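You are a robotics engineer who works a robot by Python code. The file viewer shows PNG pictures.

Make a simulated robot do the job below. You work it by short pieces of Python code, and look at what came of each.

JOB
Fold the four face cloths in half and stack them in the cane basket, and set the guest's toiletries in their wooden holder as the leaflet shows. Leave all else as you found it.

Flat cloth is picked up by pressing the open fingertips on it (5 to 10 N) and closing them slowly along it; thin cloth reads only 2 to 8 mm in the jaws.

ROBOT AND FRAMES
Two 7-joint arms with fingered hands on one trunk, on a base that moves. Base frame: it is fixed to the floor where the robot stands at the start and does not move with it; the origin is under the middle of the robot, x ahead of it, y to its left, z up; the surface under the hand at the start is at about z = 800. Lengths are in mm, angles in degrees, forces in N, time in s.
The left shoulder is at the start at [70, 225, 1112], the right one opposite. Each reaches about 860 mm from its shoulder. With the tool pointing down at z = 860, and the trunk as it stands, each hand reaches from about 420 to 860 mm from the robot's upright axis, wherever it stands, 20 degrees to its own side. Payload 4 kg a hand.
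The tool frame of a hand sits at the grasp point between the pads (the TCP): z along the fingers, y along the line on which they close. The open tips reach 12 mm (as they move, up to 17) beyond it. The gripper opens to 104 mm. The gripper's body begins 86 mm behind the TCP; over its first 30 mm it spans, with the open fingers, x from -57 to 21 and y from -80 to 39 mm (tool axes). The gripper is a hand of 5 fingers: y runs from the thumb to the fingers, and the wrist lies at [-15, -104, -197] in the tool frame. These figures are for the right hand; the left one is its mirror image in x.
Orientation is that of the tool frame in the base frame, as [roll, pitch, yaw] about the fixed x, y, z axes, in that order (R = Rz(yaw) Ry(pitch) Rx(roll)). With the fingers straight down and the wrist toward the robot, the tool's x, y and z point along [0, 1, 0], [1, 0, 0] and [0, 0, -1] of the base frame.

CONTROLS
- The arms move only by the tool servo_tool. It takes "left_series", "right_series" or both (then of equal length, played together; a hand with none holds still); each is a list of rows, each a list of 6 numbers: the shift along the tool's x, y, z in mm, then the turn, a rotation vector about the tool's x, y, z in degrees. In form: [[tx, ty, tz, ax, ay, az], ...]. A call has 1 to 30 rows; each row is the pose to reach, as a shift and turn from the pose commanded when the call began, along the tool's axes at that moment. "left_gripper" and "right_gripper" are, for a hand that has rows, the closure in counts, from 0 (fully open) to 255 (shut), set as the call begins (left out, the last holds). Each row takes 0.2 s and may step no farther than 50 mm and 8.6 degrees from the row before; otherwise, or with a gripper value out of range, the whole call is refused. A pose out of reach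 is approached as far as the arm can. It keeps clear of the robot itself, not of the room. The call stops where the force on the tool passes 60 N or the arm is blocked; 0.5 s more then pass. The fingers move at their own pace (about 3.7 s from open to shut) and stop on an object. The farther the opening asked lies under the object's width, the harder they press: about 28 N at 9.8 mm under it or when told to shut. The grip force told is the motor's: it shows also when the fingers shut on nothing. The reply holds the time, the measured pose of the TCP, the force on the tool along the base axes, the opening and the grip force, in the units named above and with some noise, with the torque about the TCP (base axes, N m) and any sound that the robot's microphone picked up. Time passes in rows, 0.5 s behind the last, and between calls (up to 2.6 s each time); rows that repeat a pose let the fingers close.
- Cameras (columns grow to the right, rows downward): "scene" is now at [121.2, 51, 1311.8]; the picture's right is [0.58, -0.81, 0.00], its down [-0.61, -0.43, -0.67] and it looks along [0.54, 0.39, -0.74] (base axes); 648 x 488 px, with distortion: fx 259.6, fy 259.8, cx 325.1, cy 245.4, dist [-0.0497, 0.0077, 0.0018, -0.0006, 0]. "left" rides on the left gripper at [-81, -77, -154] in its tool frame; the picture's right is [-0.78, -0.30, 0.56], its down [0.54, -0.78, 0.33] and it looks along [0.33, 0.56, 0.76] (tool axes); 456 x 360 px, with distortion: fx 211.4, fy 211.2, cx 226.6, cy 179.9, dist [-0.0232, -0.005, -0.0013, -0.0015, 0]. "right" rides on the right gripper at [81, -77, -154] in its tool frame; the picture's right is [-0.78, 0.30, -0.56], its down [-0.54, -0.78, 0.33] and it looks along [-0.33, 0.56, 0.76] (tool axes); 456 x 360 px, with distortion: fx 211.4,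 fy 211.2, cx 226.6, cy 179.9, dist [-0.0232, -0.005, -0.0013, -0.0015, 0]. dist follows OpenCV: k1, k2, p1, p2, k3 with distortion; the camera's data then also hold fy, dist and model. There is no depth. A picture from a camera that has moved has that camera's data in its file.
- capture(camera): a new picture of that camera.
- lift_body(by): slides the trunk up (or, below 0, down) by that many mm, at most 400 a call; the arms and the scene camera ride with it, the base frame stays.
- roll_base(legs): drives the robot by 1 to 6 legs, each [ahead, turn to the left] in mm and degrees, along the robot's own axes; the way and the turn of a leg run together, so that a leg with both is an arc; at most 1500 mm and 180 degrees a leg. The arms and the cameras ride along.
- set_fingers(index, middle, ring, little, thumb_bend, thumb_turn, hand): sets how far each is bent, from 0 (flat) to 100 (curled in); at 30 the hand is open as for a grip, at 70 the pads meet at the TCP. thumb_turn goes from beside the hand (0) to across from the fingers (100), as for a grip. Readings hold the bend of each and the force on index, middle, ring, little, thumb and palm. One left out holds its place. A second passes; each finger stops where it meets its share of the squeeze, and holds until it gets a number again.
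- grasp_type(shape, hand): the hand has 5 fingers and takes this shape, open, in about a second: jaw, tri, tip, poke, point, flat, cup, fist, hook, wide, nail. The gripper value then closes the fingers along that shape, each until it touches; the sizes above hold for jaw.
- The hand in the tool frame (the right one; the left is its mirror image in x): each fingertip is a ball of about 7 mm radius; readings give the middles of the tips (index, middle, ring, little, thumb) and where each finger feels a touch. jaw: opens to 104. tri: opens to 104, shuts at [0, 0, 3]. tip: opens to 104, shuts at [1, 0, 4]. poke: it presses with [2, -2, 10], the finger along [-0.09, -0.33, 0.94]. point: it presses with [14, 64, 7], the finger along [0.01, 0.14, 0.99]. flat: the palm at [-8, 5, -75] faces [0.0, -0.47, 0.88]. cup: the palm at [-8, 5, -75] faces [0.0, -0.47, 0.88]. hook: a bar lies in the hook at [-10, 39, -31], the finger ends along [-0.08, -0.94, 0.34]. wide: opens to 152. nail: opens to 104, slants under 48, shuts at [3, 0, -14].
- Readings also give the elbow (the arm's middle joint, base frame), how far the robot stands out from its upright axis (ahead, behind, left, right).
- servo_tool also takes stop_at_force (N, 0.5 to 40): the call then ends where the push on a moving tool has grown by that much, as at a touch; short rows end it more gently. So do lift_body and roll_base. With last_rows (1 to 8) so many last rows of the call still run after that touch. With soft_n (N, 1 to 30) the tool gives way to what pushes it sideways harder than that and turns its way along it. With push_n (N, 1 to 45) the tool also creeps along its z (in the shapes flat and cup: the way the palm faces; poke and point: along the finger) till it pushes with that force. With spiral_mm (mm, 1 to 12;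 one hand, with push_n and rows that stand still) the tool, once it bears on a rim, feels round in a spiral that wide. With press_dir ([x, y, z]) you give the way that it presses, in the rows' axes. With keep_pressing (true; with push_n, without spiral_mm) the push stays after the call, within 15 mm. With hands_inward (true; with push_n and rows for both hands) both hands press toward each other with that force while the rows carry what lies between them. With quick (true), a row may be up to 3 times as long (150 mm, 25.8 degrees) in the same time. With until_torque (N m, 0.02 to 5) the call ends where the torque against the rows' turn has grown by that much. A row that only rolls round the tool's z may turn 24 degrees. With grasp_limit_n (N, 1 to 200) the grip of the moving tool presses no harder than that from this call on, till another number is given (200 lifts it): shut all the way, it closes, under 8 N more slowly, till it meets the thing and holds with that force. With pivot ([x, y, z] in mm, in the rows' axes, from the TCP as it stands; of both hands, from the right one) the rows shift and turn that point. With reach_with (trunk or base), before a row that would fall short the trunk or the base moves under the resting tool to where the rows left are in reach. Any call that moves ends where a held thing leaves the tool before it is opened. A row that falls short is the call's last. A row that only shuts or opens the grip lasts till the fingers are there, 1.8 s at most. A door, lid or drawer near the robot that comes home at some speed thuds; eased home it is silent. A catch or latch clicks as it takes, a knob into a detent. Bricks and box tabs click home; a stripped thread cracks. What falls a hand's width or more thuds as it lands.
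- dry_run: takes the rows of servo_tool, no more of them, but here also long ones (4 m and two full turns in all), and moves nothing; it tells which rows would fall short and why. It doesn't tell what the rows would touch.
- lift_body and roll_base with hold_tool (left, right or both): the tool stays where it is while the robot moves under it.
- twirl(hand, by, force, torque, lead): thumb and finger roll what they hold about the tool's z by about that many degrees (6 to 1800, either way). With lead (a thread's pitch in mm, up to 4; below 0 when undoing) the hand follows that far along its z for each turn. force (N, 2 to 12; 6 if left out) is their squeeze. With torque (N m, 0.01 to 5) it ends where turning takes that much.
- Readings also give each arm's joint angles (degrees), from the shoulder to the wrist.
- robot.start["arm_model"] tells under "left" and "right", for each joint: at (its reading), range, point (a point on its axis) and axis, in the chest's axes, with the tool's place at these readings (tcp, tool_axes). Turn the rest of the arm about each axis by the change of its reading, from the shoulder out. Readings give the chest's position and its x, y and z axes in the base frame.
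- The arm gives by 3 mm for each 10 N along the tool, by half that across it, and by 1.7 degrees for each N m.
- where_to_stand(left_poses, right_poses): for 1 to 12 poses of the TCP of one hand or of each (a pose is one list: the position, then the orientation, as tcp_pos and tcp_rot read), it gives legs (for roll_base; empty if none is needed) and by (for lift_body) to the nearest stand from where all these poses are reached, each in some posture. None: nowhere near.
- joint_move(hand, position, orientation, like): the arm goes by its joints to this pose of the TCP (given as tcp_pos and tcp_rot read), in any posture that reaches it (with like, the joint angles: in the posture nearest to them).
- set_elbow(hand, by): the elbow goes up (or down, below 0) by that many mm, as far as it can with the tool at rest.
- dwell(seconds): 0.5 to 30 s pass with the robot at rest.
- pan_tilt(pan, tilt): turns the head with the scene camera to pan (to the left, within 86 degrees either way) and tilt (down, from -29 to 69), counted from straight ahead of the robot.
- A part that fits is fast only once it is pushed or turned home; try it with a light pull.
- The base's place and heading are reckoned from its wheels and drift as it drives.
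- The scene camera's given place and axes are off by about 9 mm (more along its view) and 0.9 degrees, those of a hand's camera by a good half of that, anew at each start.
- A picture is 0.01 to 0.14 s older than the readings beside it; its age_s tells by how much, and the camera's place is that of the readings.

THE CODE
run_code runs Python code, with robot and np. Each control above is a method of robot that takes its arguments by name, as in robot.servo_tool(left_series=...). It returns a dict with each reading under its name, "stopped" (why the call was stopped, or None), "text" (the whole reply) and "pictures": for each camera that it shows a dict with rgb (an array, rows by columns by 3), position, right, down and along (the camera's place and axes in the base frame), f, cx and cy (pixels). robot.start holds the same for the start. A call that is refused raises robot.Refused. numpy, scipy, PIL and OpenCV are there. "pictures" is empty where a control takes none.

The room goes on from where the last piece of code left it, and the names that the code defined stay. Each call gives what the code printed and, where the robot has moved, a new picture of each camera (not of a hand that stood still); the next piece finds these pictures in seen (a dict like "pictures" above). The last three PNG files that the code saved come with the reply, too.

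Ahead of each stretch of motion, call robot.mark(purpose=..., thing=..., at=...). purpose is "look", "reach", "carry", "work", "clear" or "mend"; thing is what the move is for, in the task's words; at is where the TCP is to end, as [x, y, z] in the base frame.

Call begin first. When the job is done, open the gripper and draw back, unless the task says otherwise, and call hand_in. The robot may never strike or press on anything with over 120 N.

Request:
begin()

```text
The code runs in /workdir/runs/start0.
t: 0.0
left_tcp_pos: [374.0, 474.6, 1041.9]
left_tcp_rot: [179.8, 0.0, 89.9]
left_force: [0.0, 0.0, 0.0]
left_ft_torque: [0.0, 0.0, 0.0]
left_finger_gap: 103.8
left_gripper_force: 0.0
left_shape: jaw
left_bend: [30.0, 30.0, 30.0, 30.0, 30.0, 97.0]
left_finger forces: [0.0, 0.0, 0.0, 0.0, 0.0, 0.1]
left_fingertips: [[-6.3, 58.4, 3.1], [10.9, 58.7, 3.7], [28.7, 60.5, -0.4], [42.9, 58.1, -18.7], [-0.1, -59.1, 1.6]]
left_joint angles: [-19.9, 71.6, 61.2, 120.1, 82.8, -97.3, 13.7]
left_elbow: [49.0, 544.0, 1026.0]
right_tcp_pos: [564.1, 53.7, 1063.7]
right_tcp_rot: [-179.9, 0.0, 89.9]
right_force: [0.0, 0.0, 0.0]
right_ft_torque: [0.0, 0.0, 0.0]
right_finger_gap: 103.8
right_gripper_force: 0.1
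right_shape: jaw
right_bend: [30.0, 30.0, 30.0, 30.0, 30.0, 97.0]
right_finger forces: [0.1, 0.0, 0.0, 0.0, 0.0, 0.1]
right_fingertips: [[5.1, 58.3, 2.8], [-10.7, 59.2, 4.1], [-28.2, 59.2, -0.9], [-43.3, 56.4, -18.9], [0.0, -59.8, 1.7]]
right_joint angles: [99.7, 8.0, -75.6, 86.5, -117.7, 97.6, -106.7]
right_elbow: [394.0, -252.0, 1172.0]
trunk travel left (down, up): [-607.0, 333.0]
robot x, y, heading: [2.1, 0.5, -0.1]
stands out: [640.0, 270.0, 610.0, 320.0]
chest position: [0.2, 0.2, 1111.6]
chest axes: [[1.0, -0.0001, -0.0001], [0.0001, 1.0, -0.0002], [0.0001, 0.0002, 1.0]]
head pan, tilt: [35.6, 48.1]
at 0 s; pictures: scene, right, left
```

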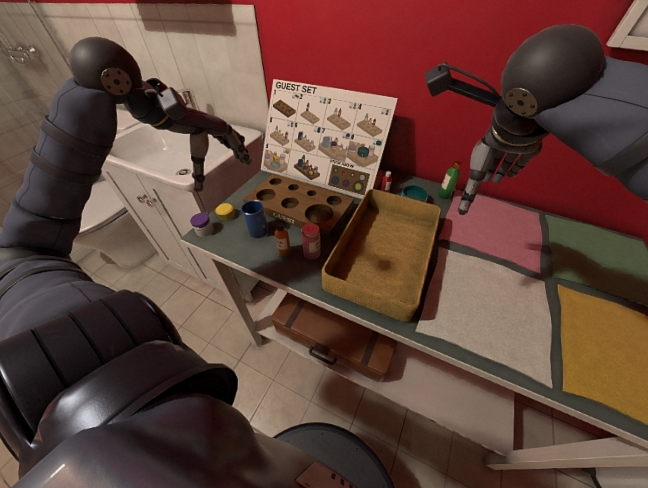

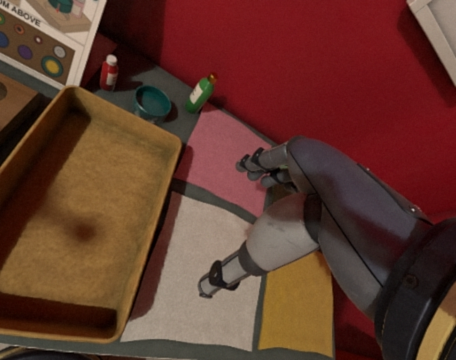

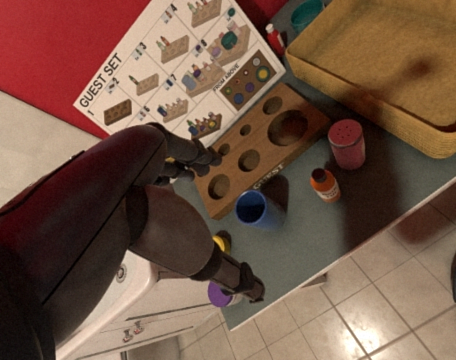

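```python
import numpy as np, cv2
from PIL import Image
print(robot.start.keys())
for k,p in robot.start['pictures'].items():
    print(k,{a:(b if a!='rgb' else b.shape) for a,b in p.items()})
print(robot.start['arm_model'])
def save(img,name,scale=1,box=None):
    if box is not None:
        img=img[box[1]:box[3],box[0]:box[2]]
    im=cv2.resize(img,None,fx=scale,fy=scale,interpolation=cv2.INTER_CUBIC)
    Image.fromarray(im).save(name)
P=robot.start['pictures']
save(P['scene']['rgb'],'a.png',5,(170,60,480,330))
save(P['left']['rgb'],'b.png',4,(60,0,400,330))
save(P['right']['rgb'],'c.png',3)
```

```text
dict_keys(['stopped', 'text', 't', 'left_tcp_pos', 'left_tcp_rot', 'left_force', 'left_ft_torque', 'left_finger_gap', 'left_gripper_force', 'left_shape', 'left_bend', 'left_finger forces', 'left_fingertips', 'left_joint angles', 'left_elbow', 'right_tcp_pos', 'right_tcp_rot', 'right_force', 'right_ft_torque', 'right_finger_gap', 'right_gripper_force', 'right_shape', 'right_bend', 'right_finger forces', 'right_fingertips', 'right_joint angles', 'right_elbow', 'trunk travel left (down, up)', 'robot x, y, heading', 'stands out', 'chest position', 'chest axes', 'head pan, tilt', 'pictures', 'arm_model'])
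scene {'position': array([ 121.2,   51. , 1311.8]), 'right': array([ 5.815e-01, -8.135e-01,  1.000e-04]), 'down': array([-0.6054, -0.4328, -0.6679]), 'along': array([ 0.5434,  0.3883, -0.7442]), 'f': 259.6, 'cx': 325.1, 'cy': 245.4, 'fy': 259.8, 'dist': array([-0.0497,  0.0077,  0.0018, -0.0006,  0.    ]), 'model': 'radial', 'age_s': 0.033, 'rgb': (488, 648, 3)}
right {'position': array([ 488.3,  134.9, 1217.1]), 'right': array([ 0.2944, -0.7772,  0.5561]), 'down': array([-0.7784, -0.5326, -0.3324]), 'along': array([ 0.5545, -0.3349, -0.7618]), 'f': 211.4, 'cx': 226.6, 'cy': 179.9, 'fy': 211.2, 'dist': array([-0.0232, -0.005 , -0.0013, -0.0015,  0.    ]), 'model': 'radial', 'age_s': 0.04, 'rgb': (360, 456, 3)}
left {'position': array([ 296.6,  394.1, 1196.1]), 'right': array([-0.2962, -0.7748, -0.5585]), 'down': array([-0.7739,  0.5374, -0.335 ]), 'along': array([ 0.5598,  0.3331, -0.7588]), 'f': 211.4, 'cx': 226.6, 'cy': 179.9, 'fy': 211.2, 'dist': array([-0.0232, -0.005 , -0.0013, -0.0015,  0.    ]), 'model': 'radial', 'age_s': 0.042, 'rgb': (360, 456, 3)}
{'left': {'at': [-19.87, 71.55, 61.22, 120.13, 82.82, -97.33, 13.69], 'range': [[-66.0, 170.0], [-23.0, 147.0], [-147.0, 147.0], [2.0, 144.0], [-164.0, 164.0], [-115.0, 115.0], [-172.0, 172.0]], 'point': [[69.8, 154.8, 0.1], [69.8, 224.8, 0.1], [59.2, 318.7, -29.3], [49.1, 543.4, -85.6], [123.0, 539.1, -16.7], [268.5, 489.3, 127.5], [301.7, 489.2, 83.7]], 'axis': [[0.0, -1.0, -0.0002], [0.9405, 0.0001, -0.3397], [0.1075, -0.9487, 0.2974], [0.6692, -0.1522, -0.7273], [-0.6899, 0.2365, -0.6842], [-0.1903, -0.9711, -0.1437], [-0.6048, 0.0007, 0.7964]], 'slides': [False, False, False, False, False, False, False], 'tcp': [373.6, 474.2, -69.3], 'tool_axes': [[0.0019, 1.0, 0.0006], [1.0, -0.0019, 0.0037], [0.0037, 0.0006, -1.0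]]}, 'right': {'at': [99.75, 8.0, -75.64, 86.54, -117.74, 97.58, -106.7], 'range': [[-66.0, 170.0], [-23.0, 147.0], [-147.0, 147.0], [2.0, 144.0], [-164.0, 164.0], [-115.0, 115.0], [-172.0, 172.0]], 'point': [[69.8, -155.2, 0.0], [69.8, -225.2, 0.0], [166.5, -239.0, 16.6], [393.7, -252.0, 60.7], [427.9, -161.8, 91.3], [459.5, 38.3, 149.7], [492.5, 38.3, 105.7]], 'axis': [[0.0, -1.0, -0.0002], [0.1695, 0.0002, -0.9855], [0.9759, -0.1392, 0.1678], [-0.1982, -0.2458, 0.9489], [0.1496, 0.9491, 0.2771], [-0.7651, 0.2887, -0.5756], [0.6011, -0.0005, -0.7992]], 'slides': [False, False, False, False, False, False, False], 'tcp': [563.8, 53.2, -47.7], 'tool_axes': [[0.0013, 1.0, 0.0004], [1.0, -0.0013, -0.0009], [-0.0009, 0.0004, -1.0]]}}
at 0 s; pictures: a.png, b.png, c.png
```

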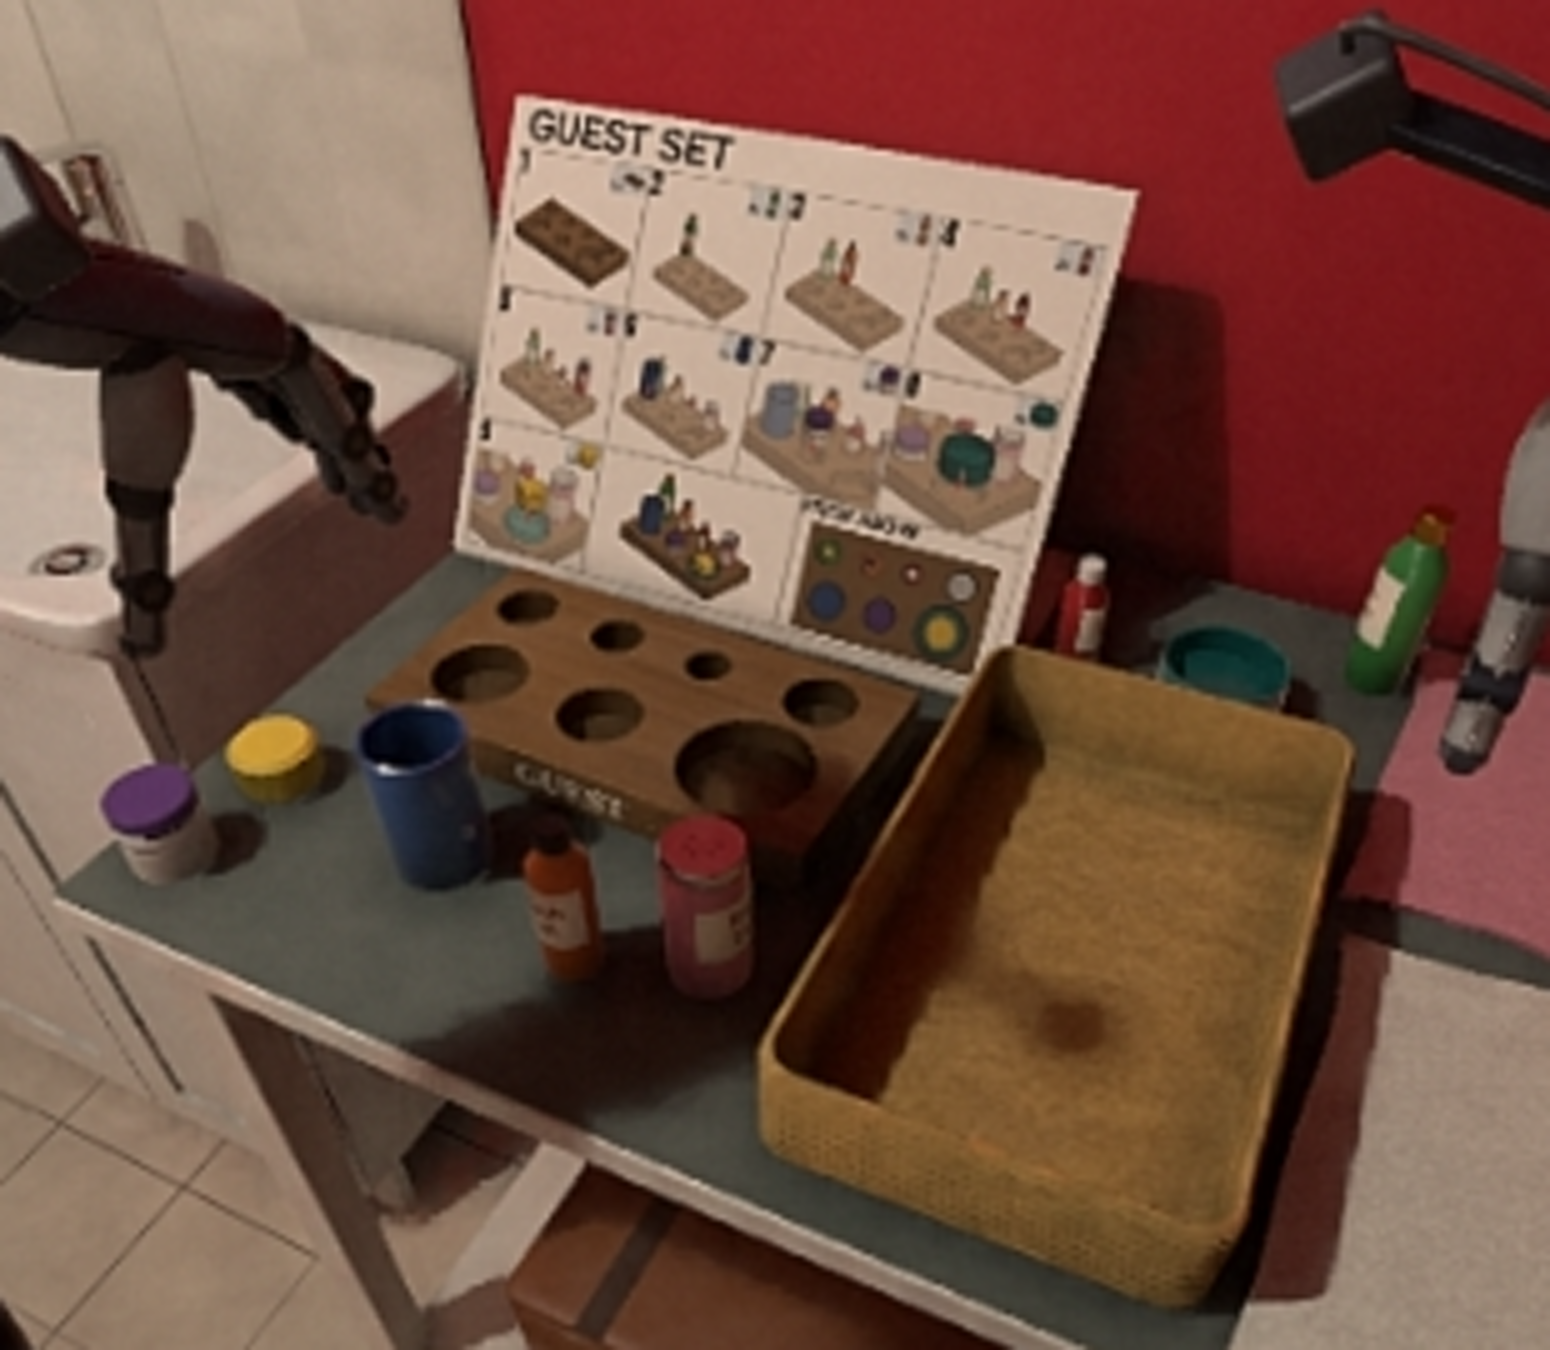

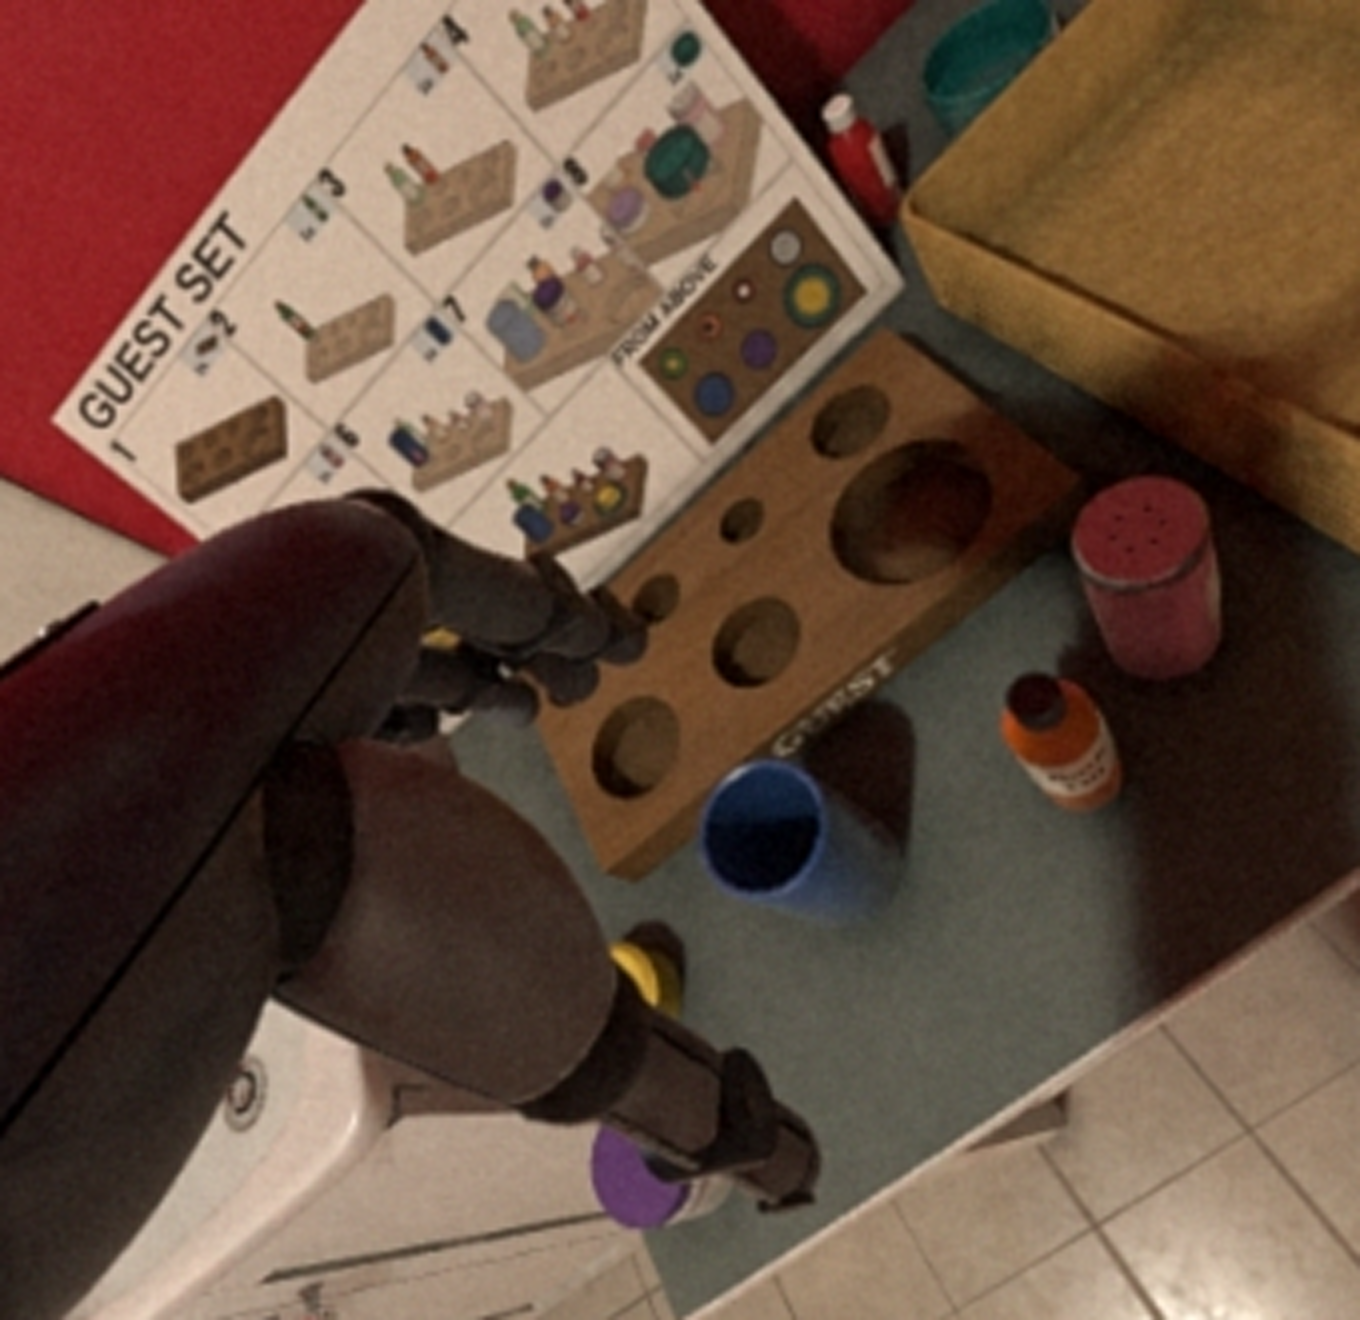

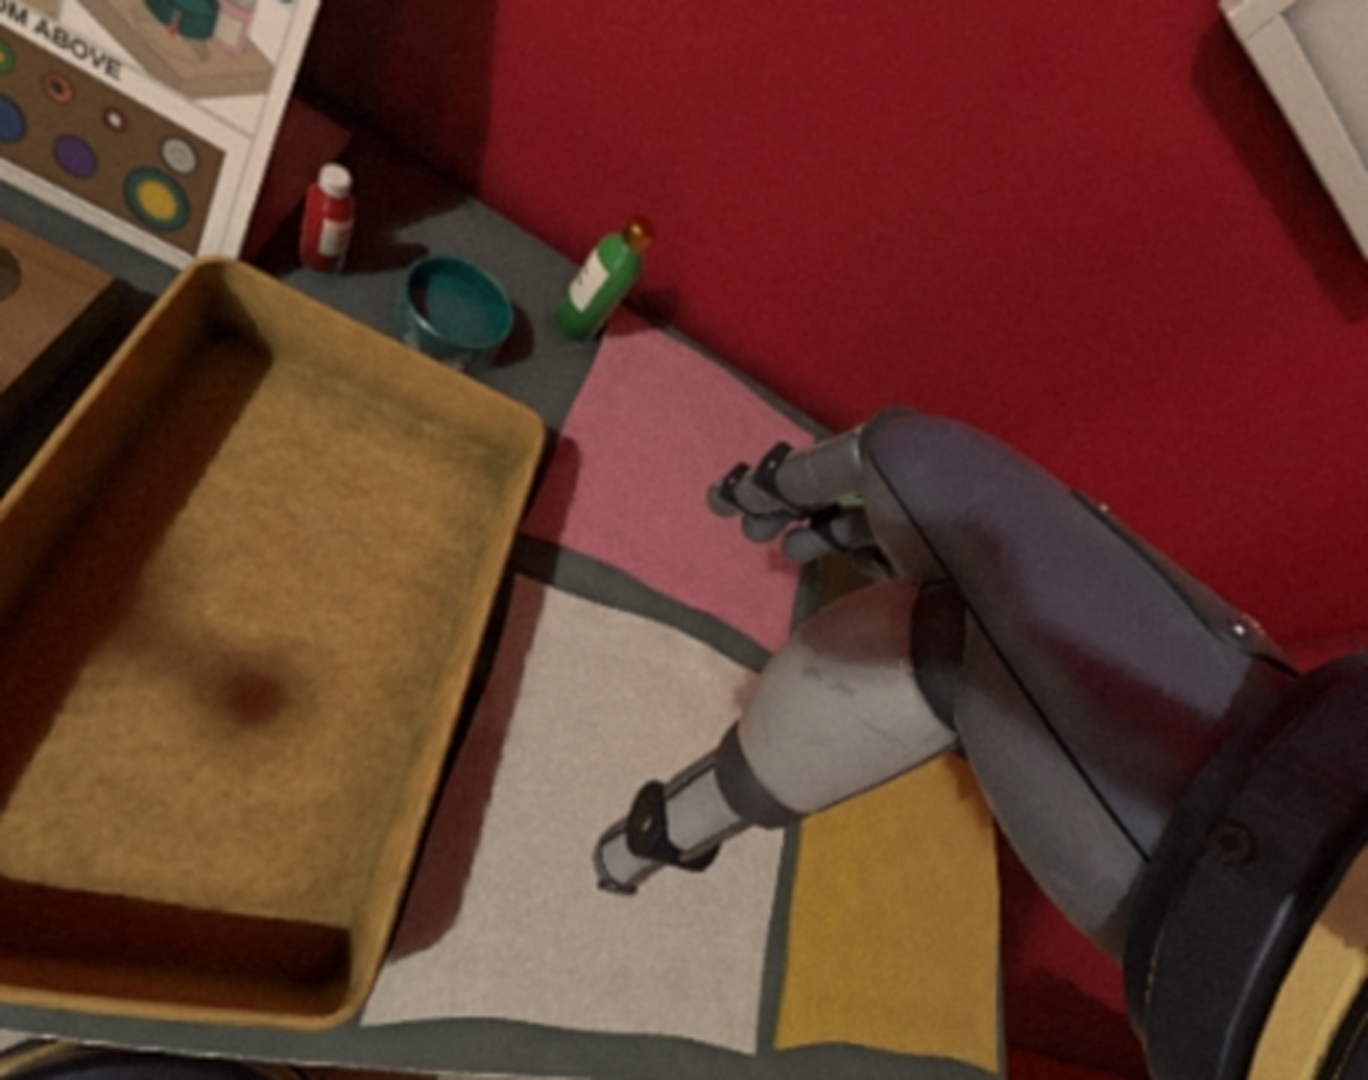

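```python
from scipy.spatial.transform import Rotation as Rot
def cap(cam,n=1):
    ims=[]
    for i in range(n):
        r=robot.capture(camera=cam)
        p=r['pictures'][cam]
        ims.append(p['rgb'].astype(np.float32))
    p=dict(p); p['rgb']=np.clip(np.mean(ims,0)+0.5,0,255).astype(np.uint8); p['f32']=np.mean(ims,0)
    return p
def KD(p):
    return np.array([[p['f'],0,p['cx']],[0,p.get('fy',p['f']),p['cy']],[0,0,1]]),np.array(p['dist'],float)
def RC(p):
    return np.array([p['right'],p['down'],p['along']],float)
def ray(p,uv):
    K,D=KD(p)
    uv=np.array(uv,float).reshape(-1,1,2)
    n=cv2.undistortPointsIter(uv,K,D,None,None,(3,50,1e-9)).reshape(-1,2)
    d=np.c_[n,np.ones(len(n))]@RC(p)
    return d/np.linalg.norm(d,axis=1,keepdims=True)
def hit(p,uv,z):
    d=ray(p,uv); o=np.array(p['position'],float)
    t=(z-o[2])/d[:,2]
    r=o+d*t[:,None]
    return r[0] if np.ndim(uv)==1 else r
def proj(p,X):
    X=np.array(X,float); sh=X.shape
    Y=(X.reshape(-1,3)-p['position'])@RC(p).T
    K,D=KD(p)
    x=Y[:,0]/Y[:,2]; y=Y[:,1]/Y[:,2]; r2=x*x+y*y
    k=1+D[0]*r2+D[1]*r2**2+D[4]*r2**3
    xd=x*k+2*D[2]*x*y+D[3]*(r2+2*x*x); yd=y*k+D[2]*(r2+2*y*y)+2*D[3]*x*y
    uv=np.c_[K[0,0]*xd+K[0,2],K[1,1]*yd+K[1,2]]
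    uv[(Y[:,2]<=0)|(r2>4.5)]=-1000
    return uv.reshape(sh[:-1]+(2,))
def tri(obs):
    A=np.zeros((3,3));b=np.zeros(3)
    for p,uv in obs:
        d=ray(p,uv)[0];M=np.eye(3)-np.outer(d,d);A+=M;b+=M@p['position']
    X=np.linalg.solve(A,b)
    return X,[np.round(proj(p,X)-np.array(uv),1) for p,uv in obs]
def ortho(p,z,xr,yr,s=1.0,grid=50,gain=1.0):
    xs=np.arange(xr[1],xr[0],-1/s); ys=np.arange(yr[1],yr[0],-1/s)
    Y,X=np.meshgrid(ys,xs)
    uv=proj(p,np.stack([X,Y,np.full_like(X,z)],-1)).astype(np.float32)
    im=cv2.remap(p['rgb'],uv[...,0],uv[...,1],cv2.INTER_CUBIC)
    im=np.clip(255*(im/255.)**(1/gain),0,255).astype(np.uint8)
    if grid:
        ov=im.copy()
        for x in range(int(np.ceil(xr[0]/grid))*grid,int(xr[1]),grid):
            r=int(round((xr[1]-x)*s)); cv2.line(ov,(0,r),(im.shape[1],r),(0,255,255),1)
        for y in range(int(np.ceil(yr[0]/grid))*grid,int(yr[1]),grid):
            c=int(round((yr[1]-y)*s)); cv2.line(ov,(c,0),(c,im.shape[0]),(0,255,255),1)
        im=cv2.addWeighted(im,0.7,ov,0.3,0)
        for x in range(int(np.ceil(xr[0]/grid))*grid,int(xr[1]),grid):
            r=int(round((xr[1]-x)*s)); cv2.putText(im,str(x),(2,r-2),0,0.4,(255,255,0),1)
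        for y in range(int(np.ceil(yr[0]/grid))*grid,int(yr[1]),grid):
            c=int(round((yr[1]-y)*s)); cv2.putText(im,str(y),(c+2,12),0,0.4,(255,255,0),1)
    return im
def zoom(p,box,s,name=None,step=10,gain=1.3,pts=None):
    img=p['rgb'][box[1]:box[3],box[0]:box[2]]
    im=cv2.resize(img,None,fx=s,fy=s,interpolation=cv2.INTER_CUBIC)
    im=np.clip(255*(im/255.)**(1/gain),0,255).astype(np.uint8)
    if step:
        for u in range((box[0]//step+1)*step,box[2],step):
            c=int((u-box[0]+0.5)*s); cv2.line(im,(c,0),(c,8),(255,255,0),1); cv2.putText(im,str(u),(c-12,20),0,0.38,(255,255,0),1)
        for v in range((box[1]//step+1)*step,box[3],step):
            c=int((v-box[1]+0.5)*s); cv2.line(im,(0,c),(8,c),(255,255,0),1); cv2.putText(im,str(v),(10,c+4),0,0.38,(255,255,0),1)
    if pts is not None:
        for q in np.array(pts).reshape(-1,2):
            cv2.circle(im,(int((q[0]-box[0]+0.5)*s),int((q[1]-box[1]+0.5)*s)),1,(0,255,0),-1)
    if name: Image.fromarray(im).save(name)
    return im
S0=cap('scene',8);L0=cap('left',8);R0=cap('right',8)
r=robot.capture(camera='scene'); print(r['text'])
Image.fromarray(ortho(S0,800,(250,950),(-400,800),1.3,gain=1.3)).save('a.png')
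Image.fromarray(ortho(R0,800,(250,950),(-500,700),1.3,gain=1.3)).save('b.png')
Image.fromarray(ortho(L0,800,(250,950),(-400,800),1.3,gain=1.3)).save('c.png')
```

```text
taken
at 0 s; pictures: a.png, b.png, c.png
```

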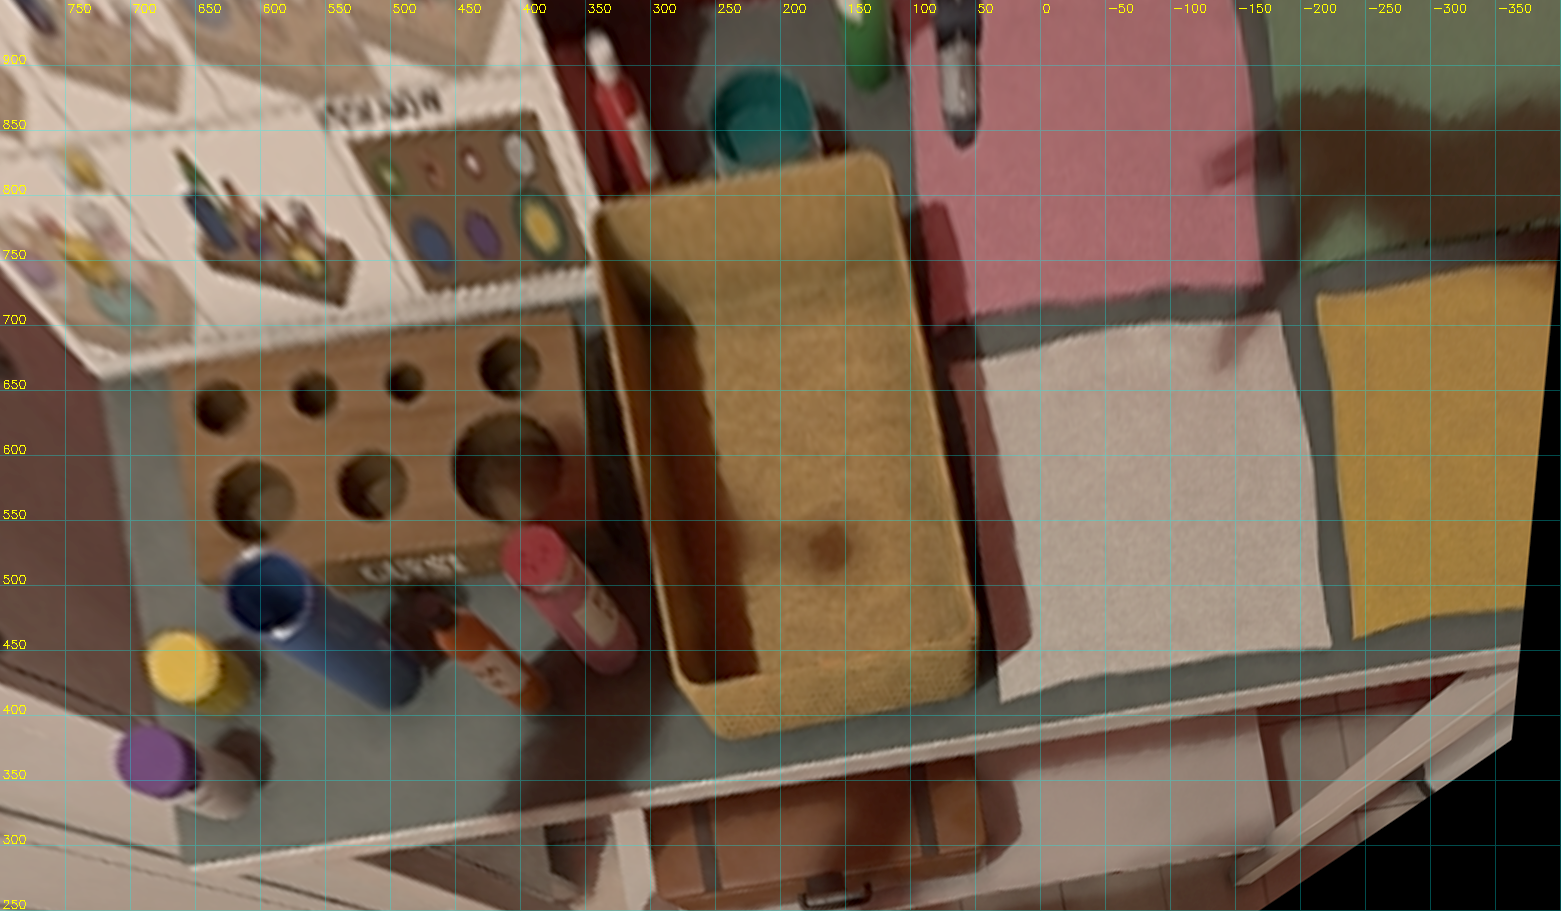

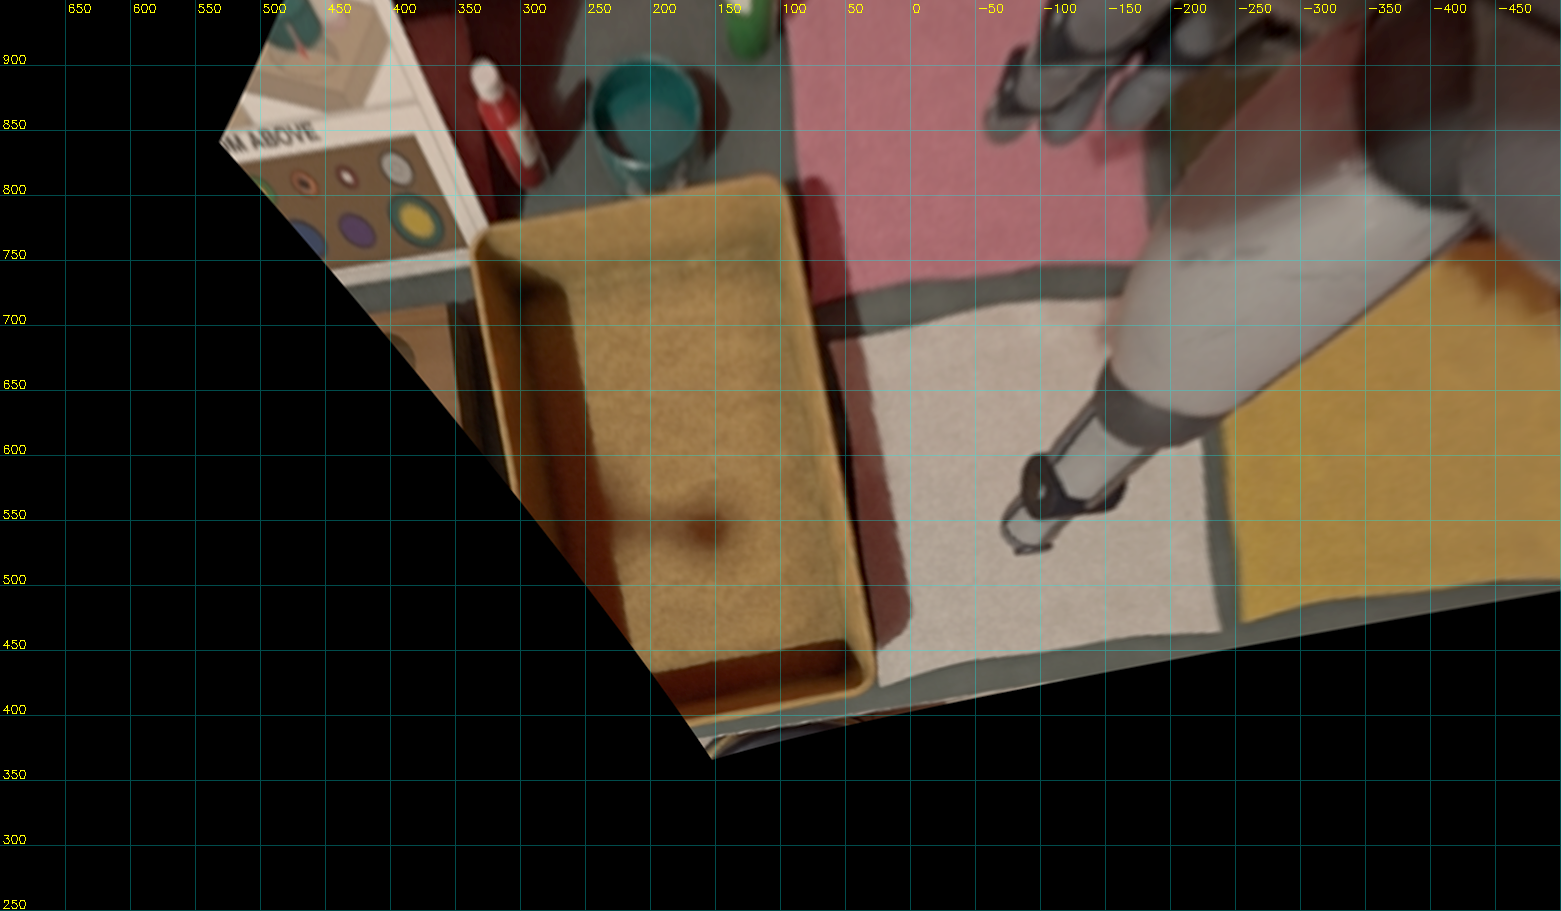

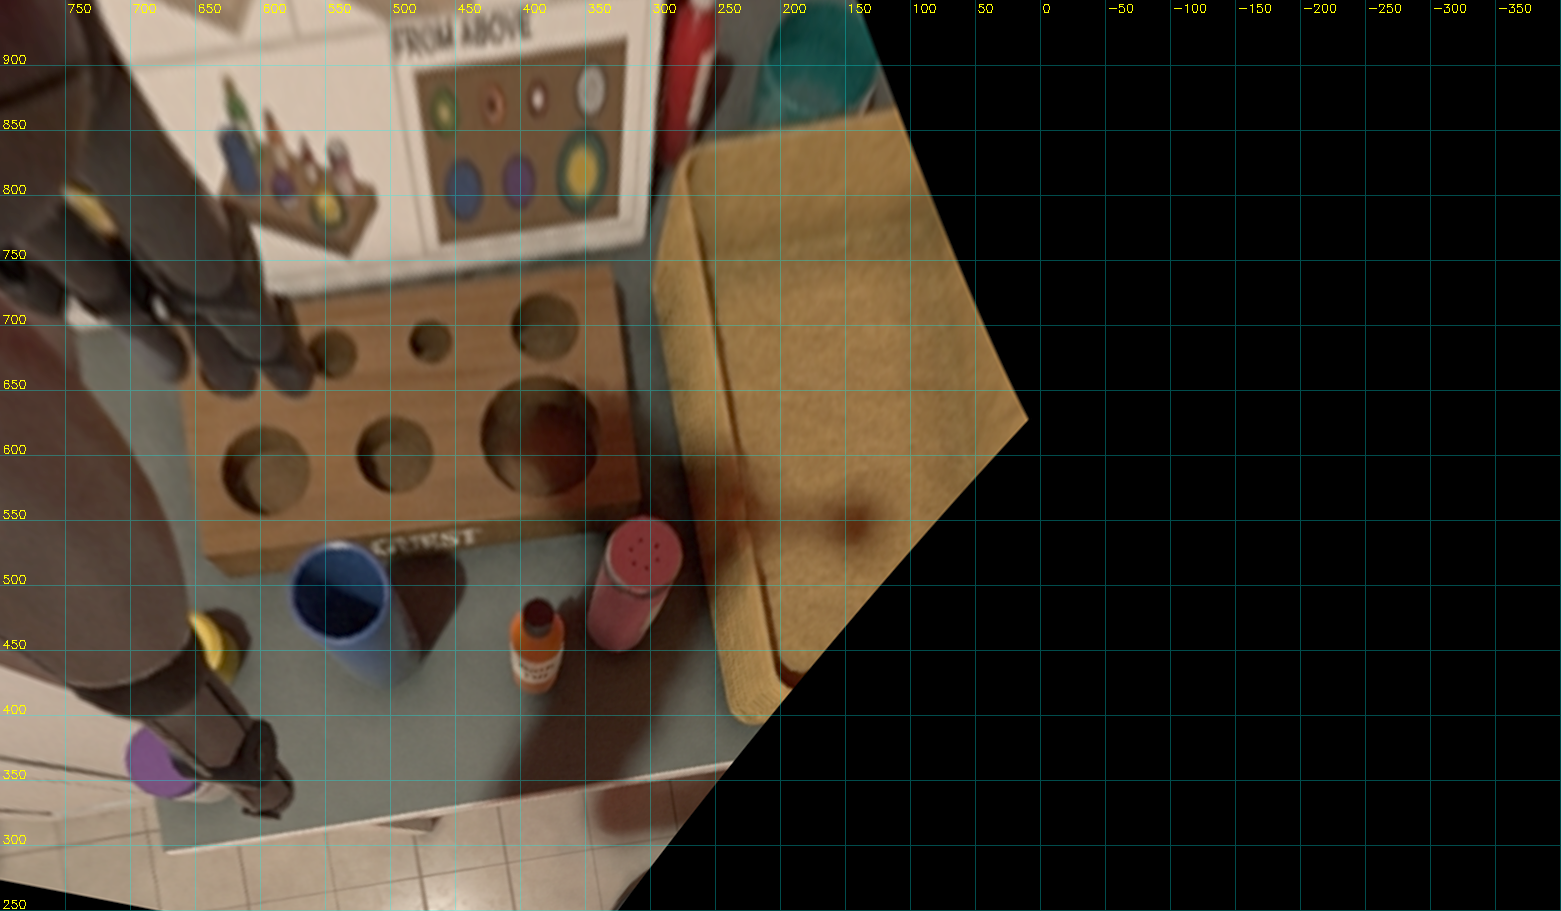

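```python
# leaflet corners in scene picture
c=np.array([[170+518/5-.5,60+95/5-.5],[170+1137/5-.5,60+191/5-.5],[170+1000/5-.5,60+700/5-.5],[170+453/5-.5,60+550/5-.5]])
def rect(p,corners,W=1500,H=1100):
    K,D=KD(p)
    n=cv2.undistortPoints(np.array(corners,float).reshape(-1,1,2),K,D).reshape(-1,2)
    Hm=cv2.getPerspectiveTransform(np.float32([[0,0],[W,0],[W,H],[0,H]]),np.float32(n))
    u,v=np.meshgrid(np.arange(W),np.arange(H))
    q=np.stack([u,v,np.ones_like(u)],-1)@Hm.T
    q=q/q[...,2:]
    X=p['position']+q@RC(p)*500
    uv=proj(p,X).astype(np.float32)
    return cv2.remap(p['rgb'],uv[...,0],uv[...,1],cv2.INTER_LANCZOS4)
im=rect(S0,c); Image.fromarray(np.clip(im*1.2,0,255).astype(np.uint8)).save('a.png')
zoom(L0,(70,0,300,150),7,'b.png')
zoom(R0,(0,0,240,140),6,'c.png')
```

```text
at 0 s; pictures: a.png, b.png, c.png
```

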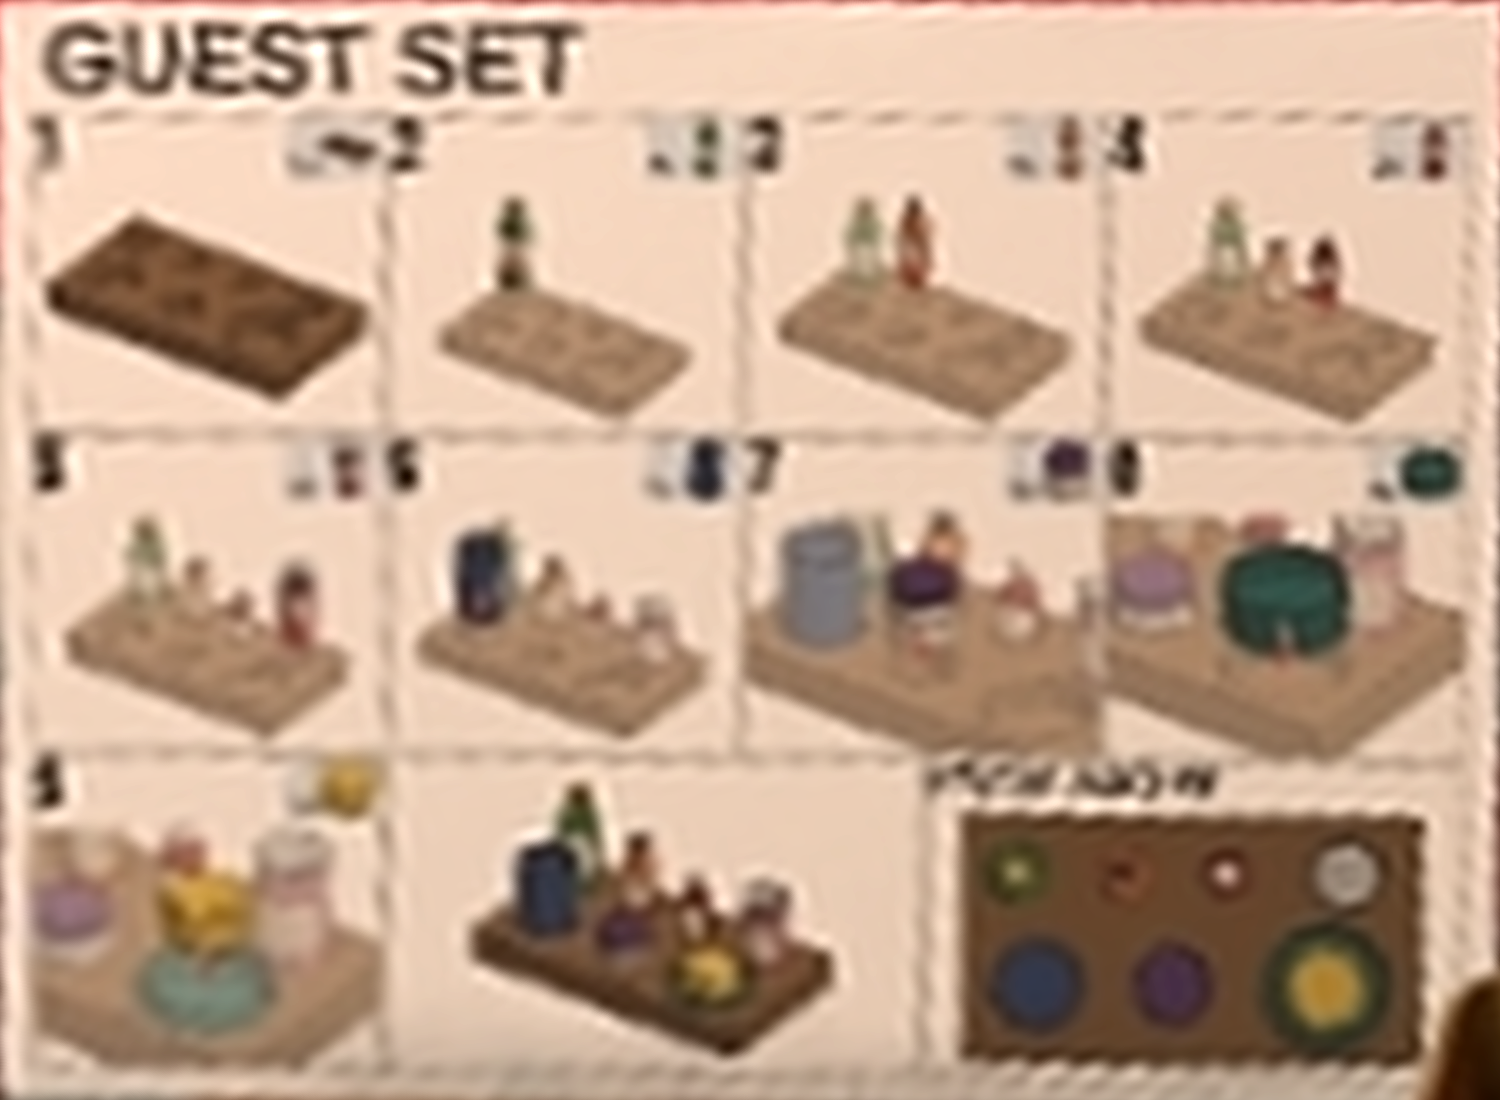

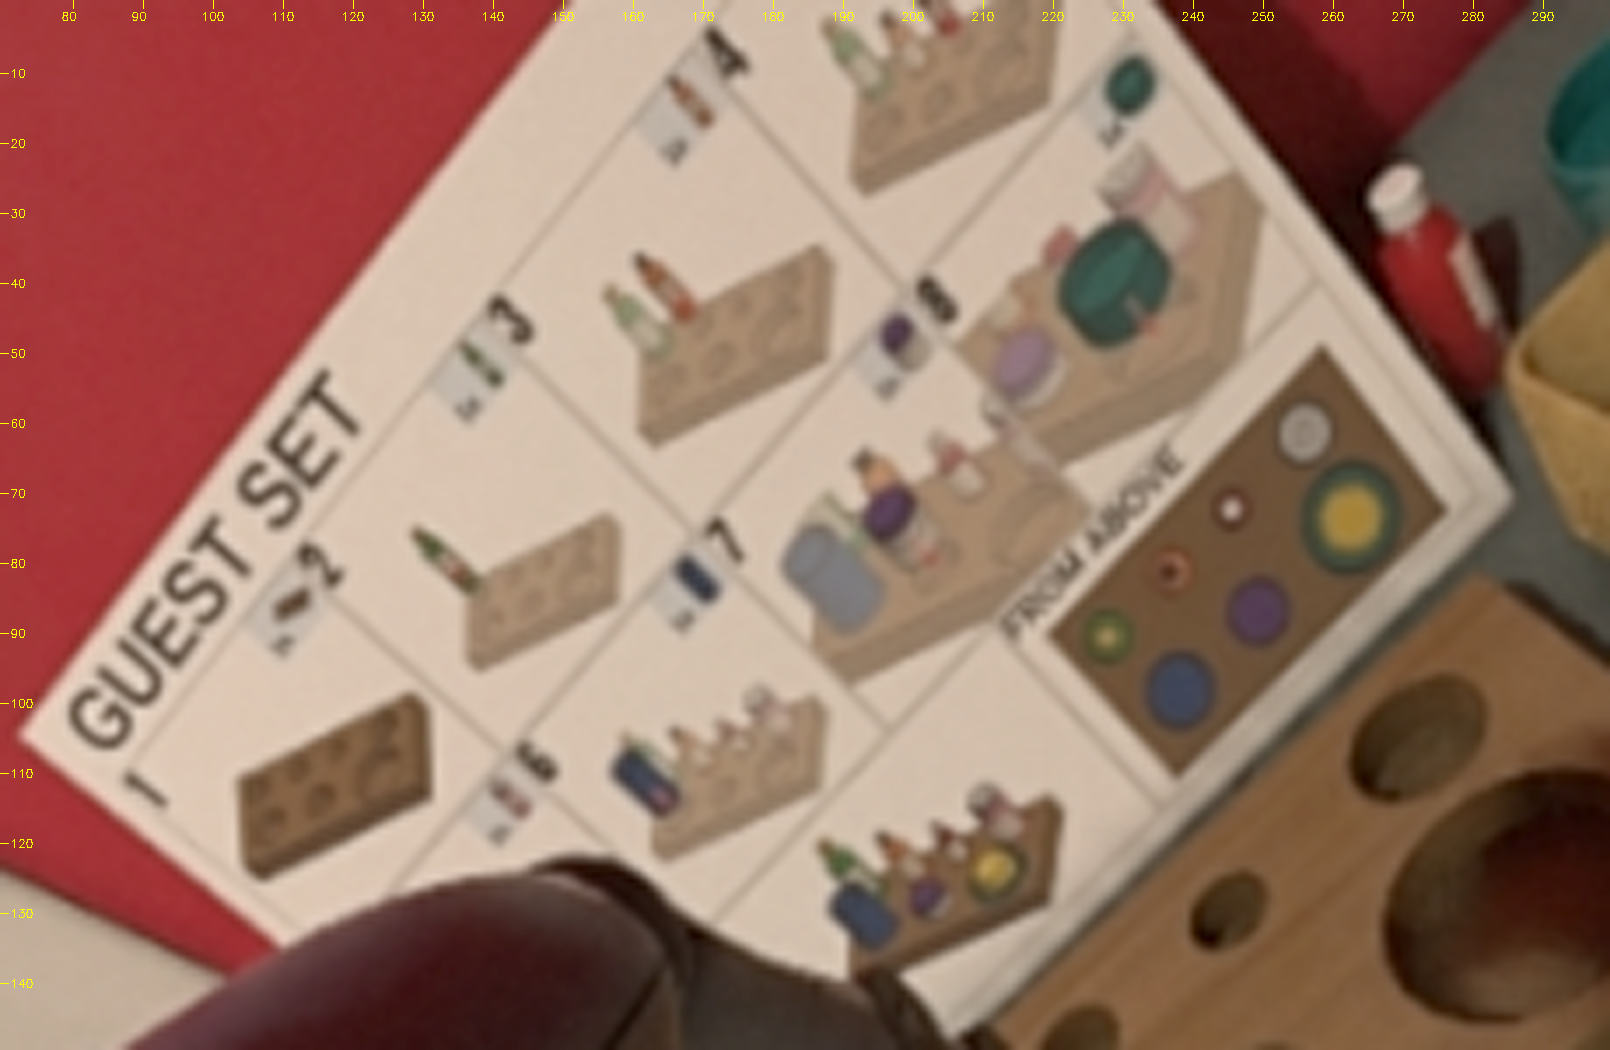

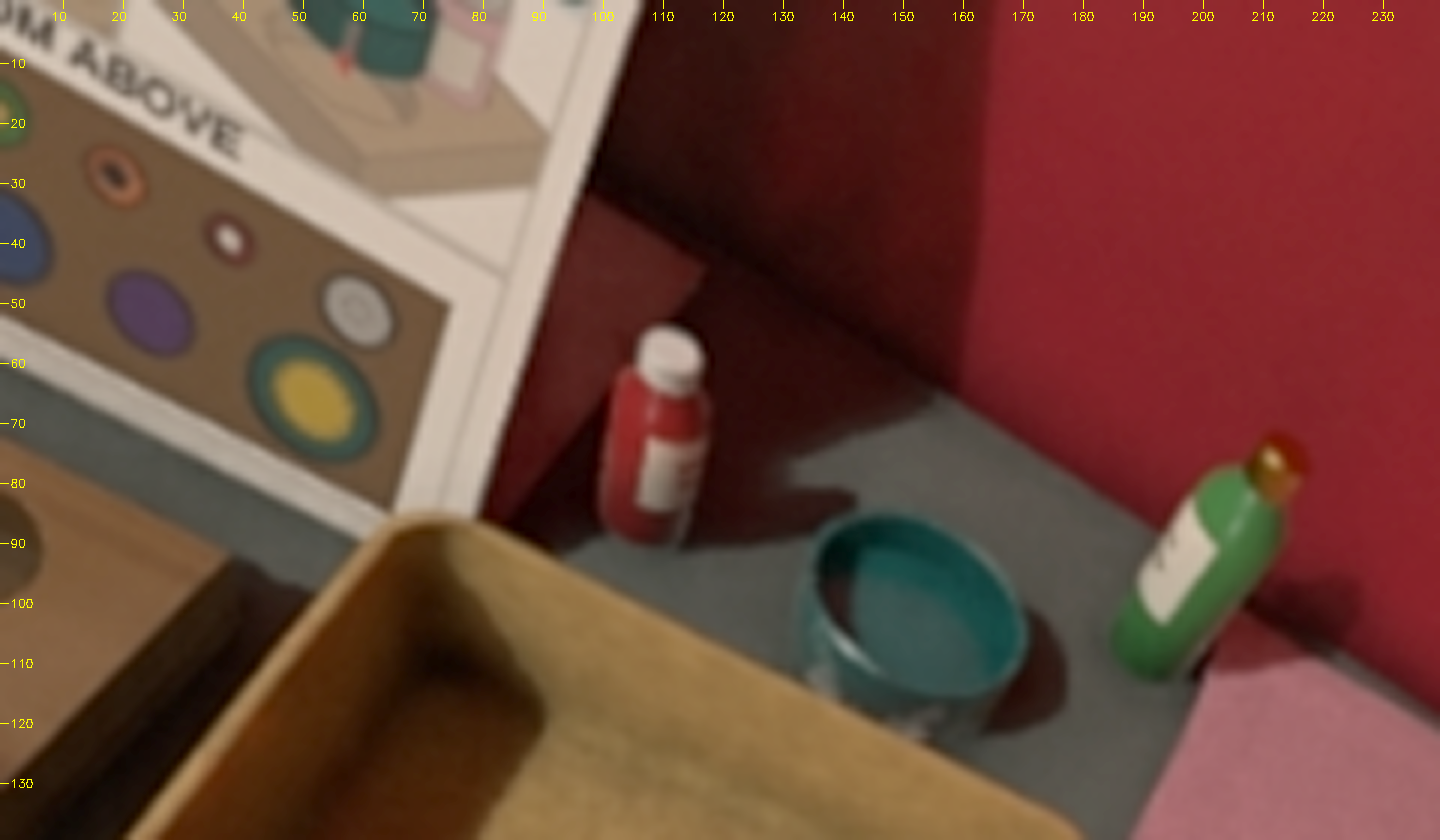

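```python
robot.mark(purpose="look",thing="face cloths",at=[564,54,1064])
r=robot.pan_tilt(pan=-15,tilt=52)
print(r['text'])
S1=cap('scene',6)
zoom(S1,(0,0,648,488),2.3,'a.png',step=50)
Image.fromarray(ortho(S1,800,(200,1150),(-800,500),1.2,gain=1.3)).save('b.png')
```

```text
t: 1.6
left_tcp_pos: [373.9, 474.6, 1041.9]
left_tcp_rot: [179.8, 0.0, 89.9]
left_force: [0.1, -0.1, 0.1]
left_ft_torque: [0.01, 0.02, 0.0]
left_finger_gap: 103.8
left_gripper_force: 0.1
left_shape: jaw
left_bend: [30.0, 30.0, 30.0, 30.0, 30.0, 97.0]
left_finger forces: [0.1, 0.0, 0.1, 0.0, 0.0, 0.1]
left_fingertips: [[-6.3, 58.4, 3.1], [10.9, 58.7, 3.7], [28.7, 60.5, -0.4], [42.9, 58.1, -18.7], [-0.1, -59.1, 1.6]]
left_joint angles: [-19.9, 71.6, 61.2, 120.1, 82.8, -97.3, 13.7]
left_elbow: [49.0, 544.0, 1026.0]
right_tcp_pos: [564.1, 53.7, 1063.7]
right_tcp_rot: [-179.9, 0.0, 89.9]
right_force: [-0.1, 0.0, 0.0]
right_ft_torque: [0.02, -0.01, 0.01]
right_finger_gap: 103.8
right_gripper_force: 0.0
right_shape: jaw
right_bend: [30.0, 30.0, 30.0, 30.0, 30.0, 97.0]
right_finger forces: [0.0, 0.1, 0.0, 0.1, 0.0, 0.0]
right_fingertips: [[5.1, 58.3, 2.8], [-10.7, 59.2, 4.1], [-28.2, 59.2, -0.9], [-43.3, 56.4, -18.9], [0.0, -59.8, 1.7]]
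right_joint angles: [99.7, 8.0, -75.6, 86.5, -117.7, 97.6, -106.7]
right_elbow: [394.0, -252.0, 1172.0]
trunk travel left (down, up): [-607.0, 333.0]
robot x, y, heading: [2.1, 0.5, -0.1]
stands out: [640.0, 270.0, 610.0, 320.0]
chest position: [0.2, 0.2, 1111.6]
chest axes: [[1.0, -0.0001, -0.0001], [0.0001, 1.0, -0.0002], [0.0001, 0.0002, 1.0]]
head pan, tilt: [-15.0, 52.1]
at 2 s; pictures: scene, a.png, b.png
```

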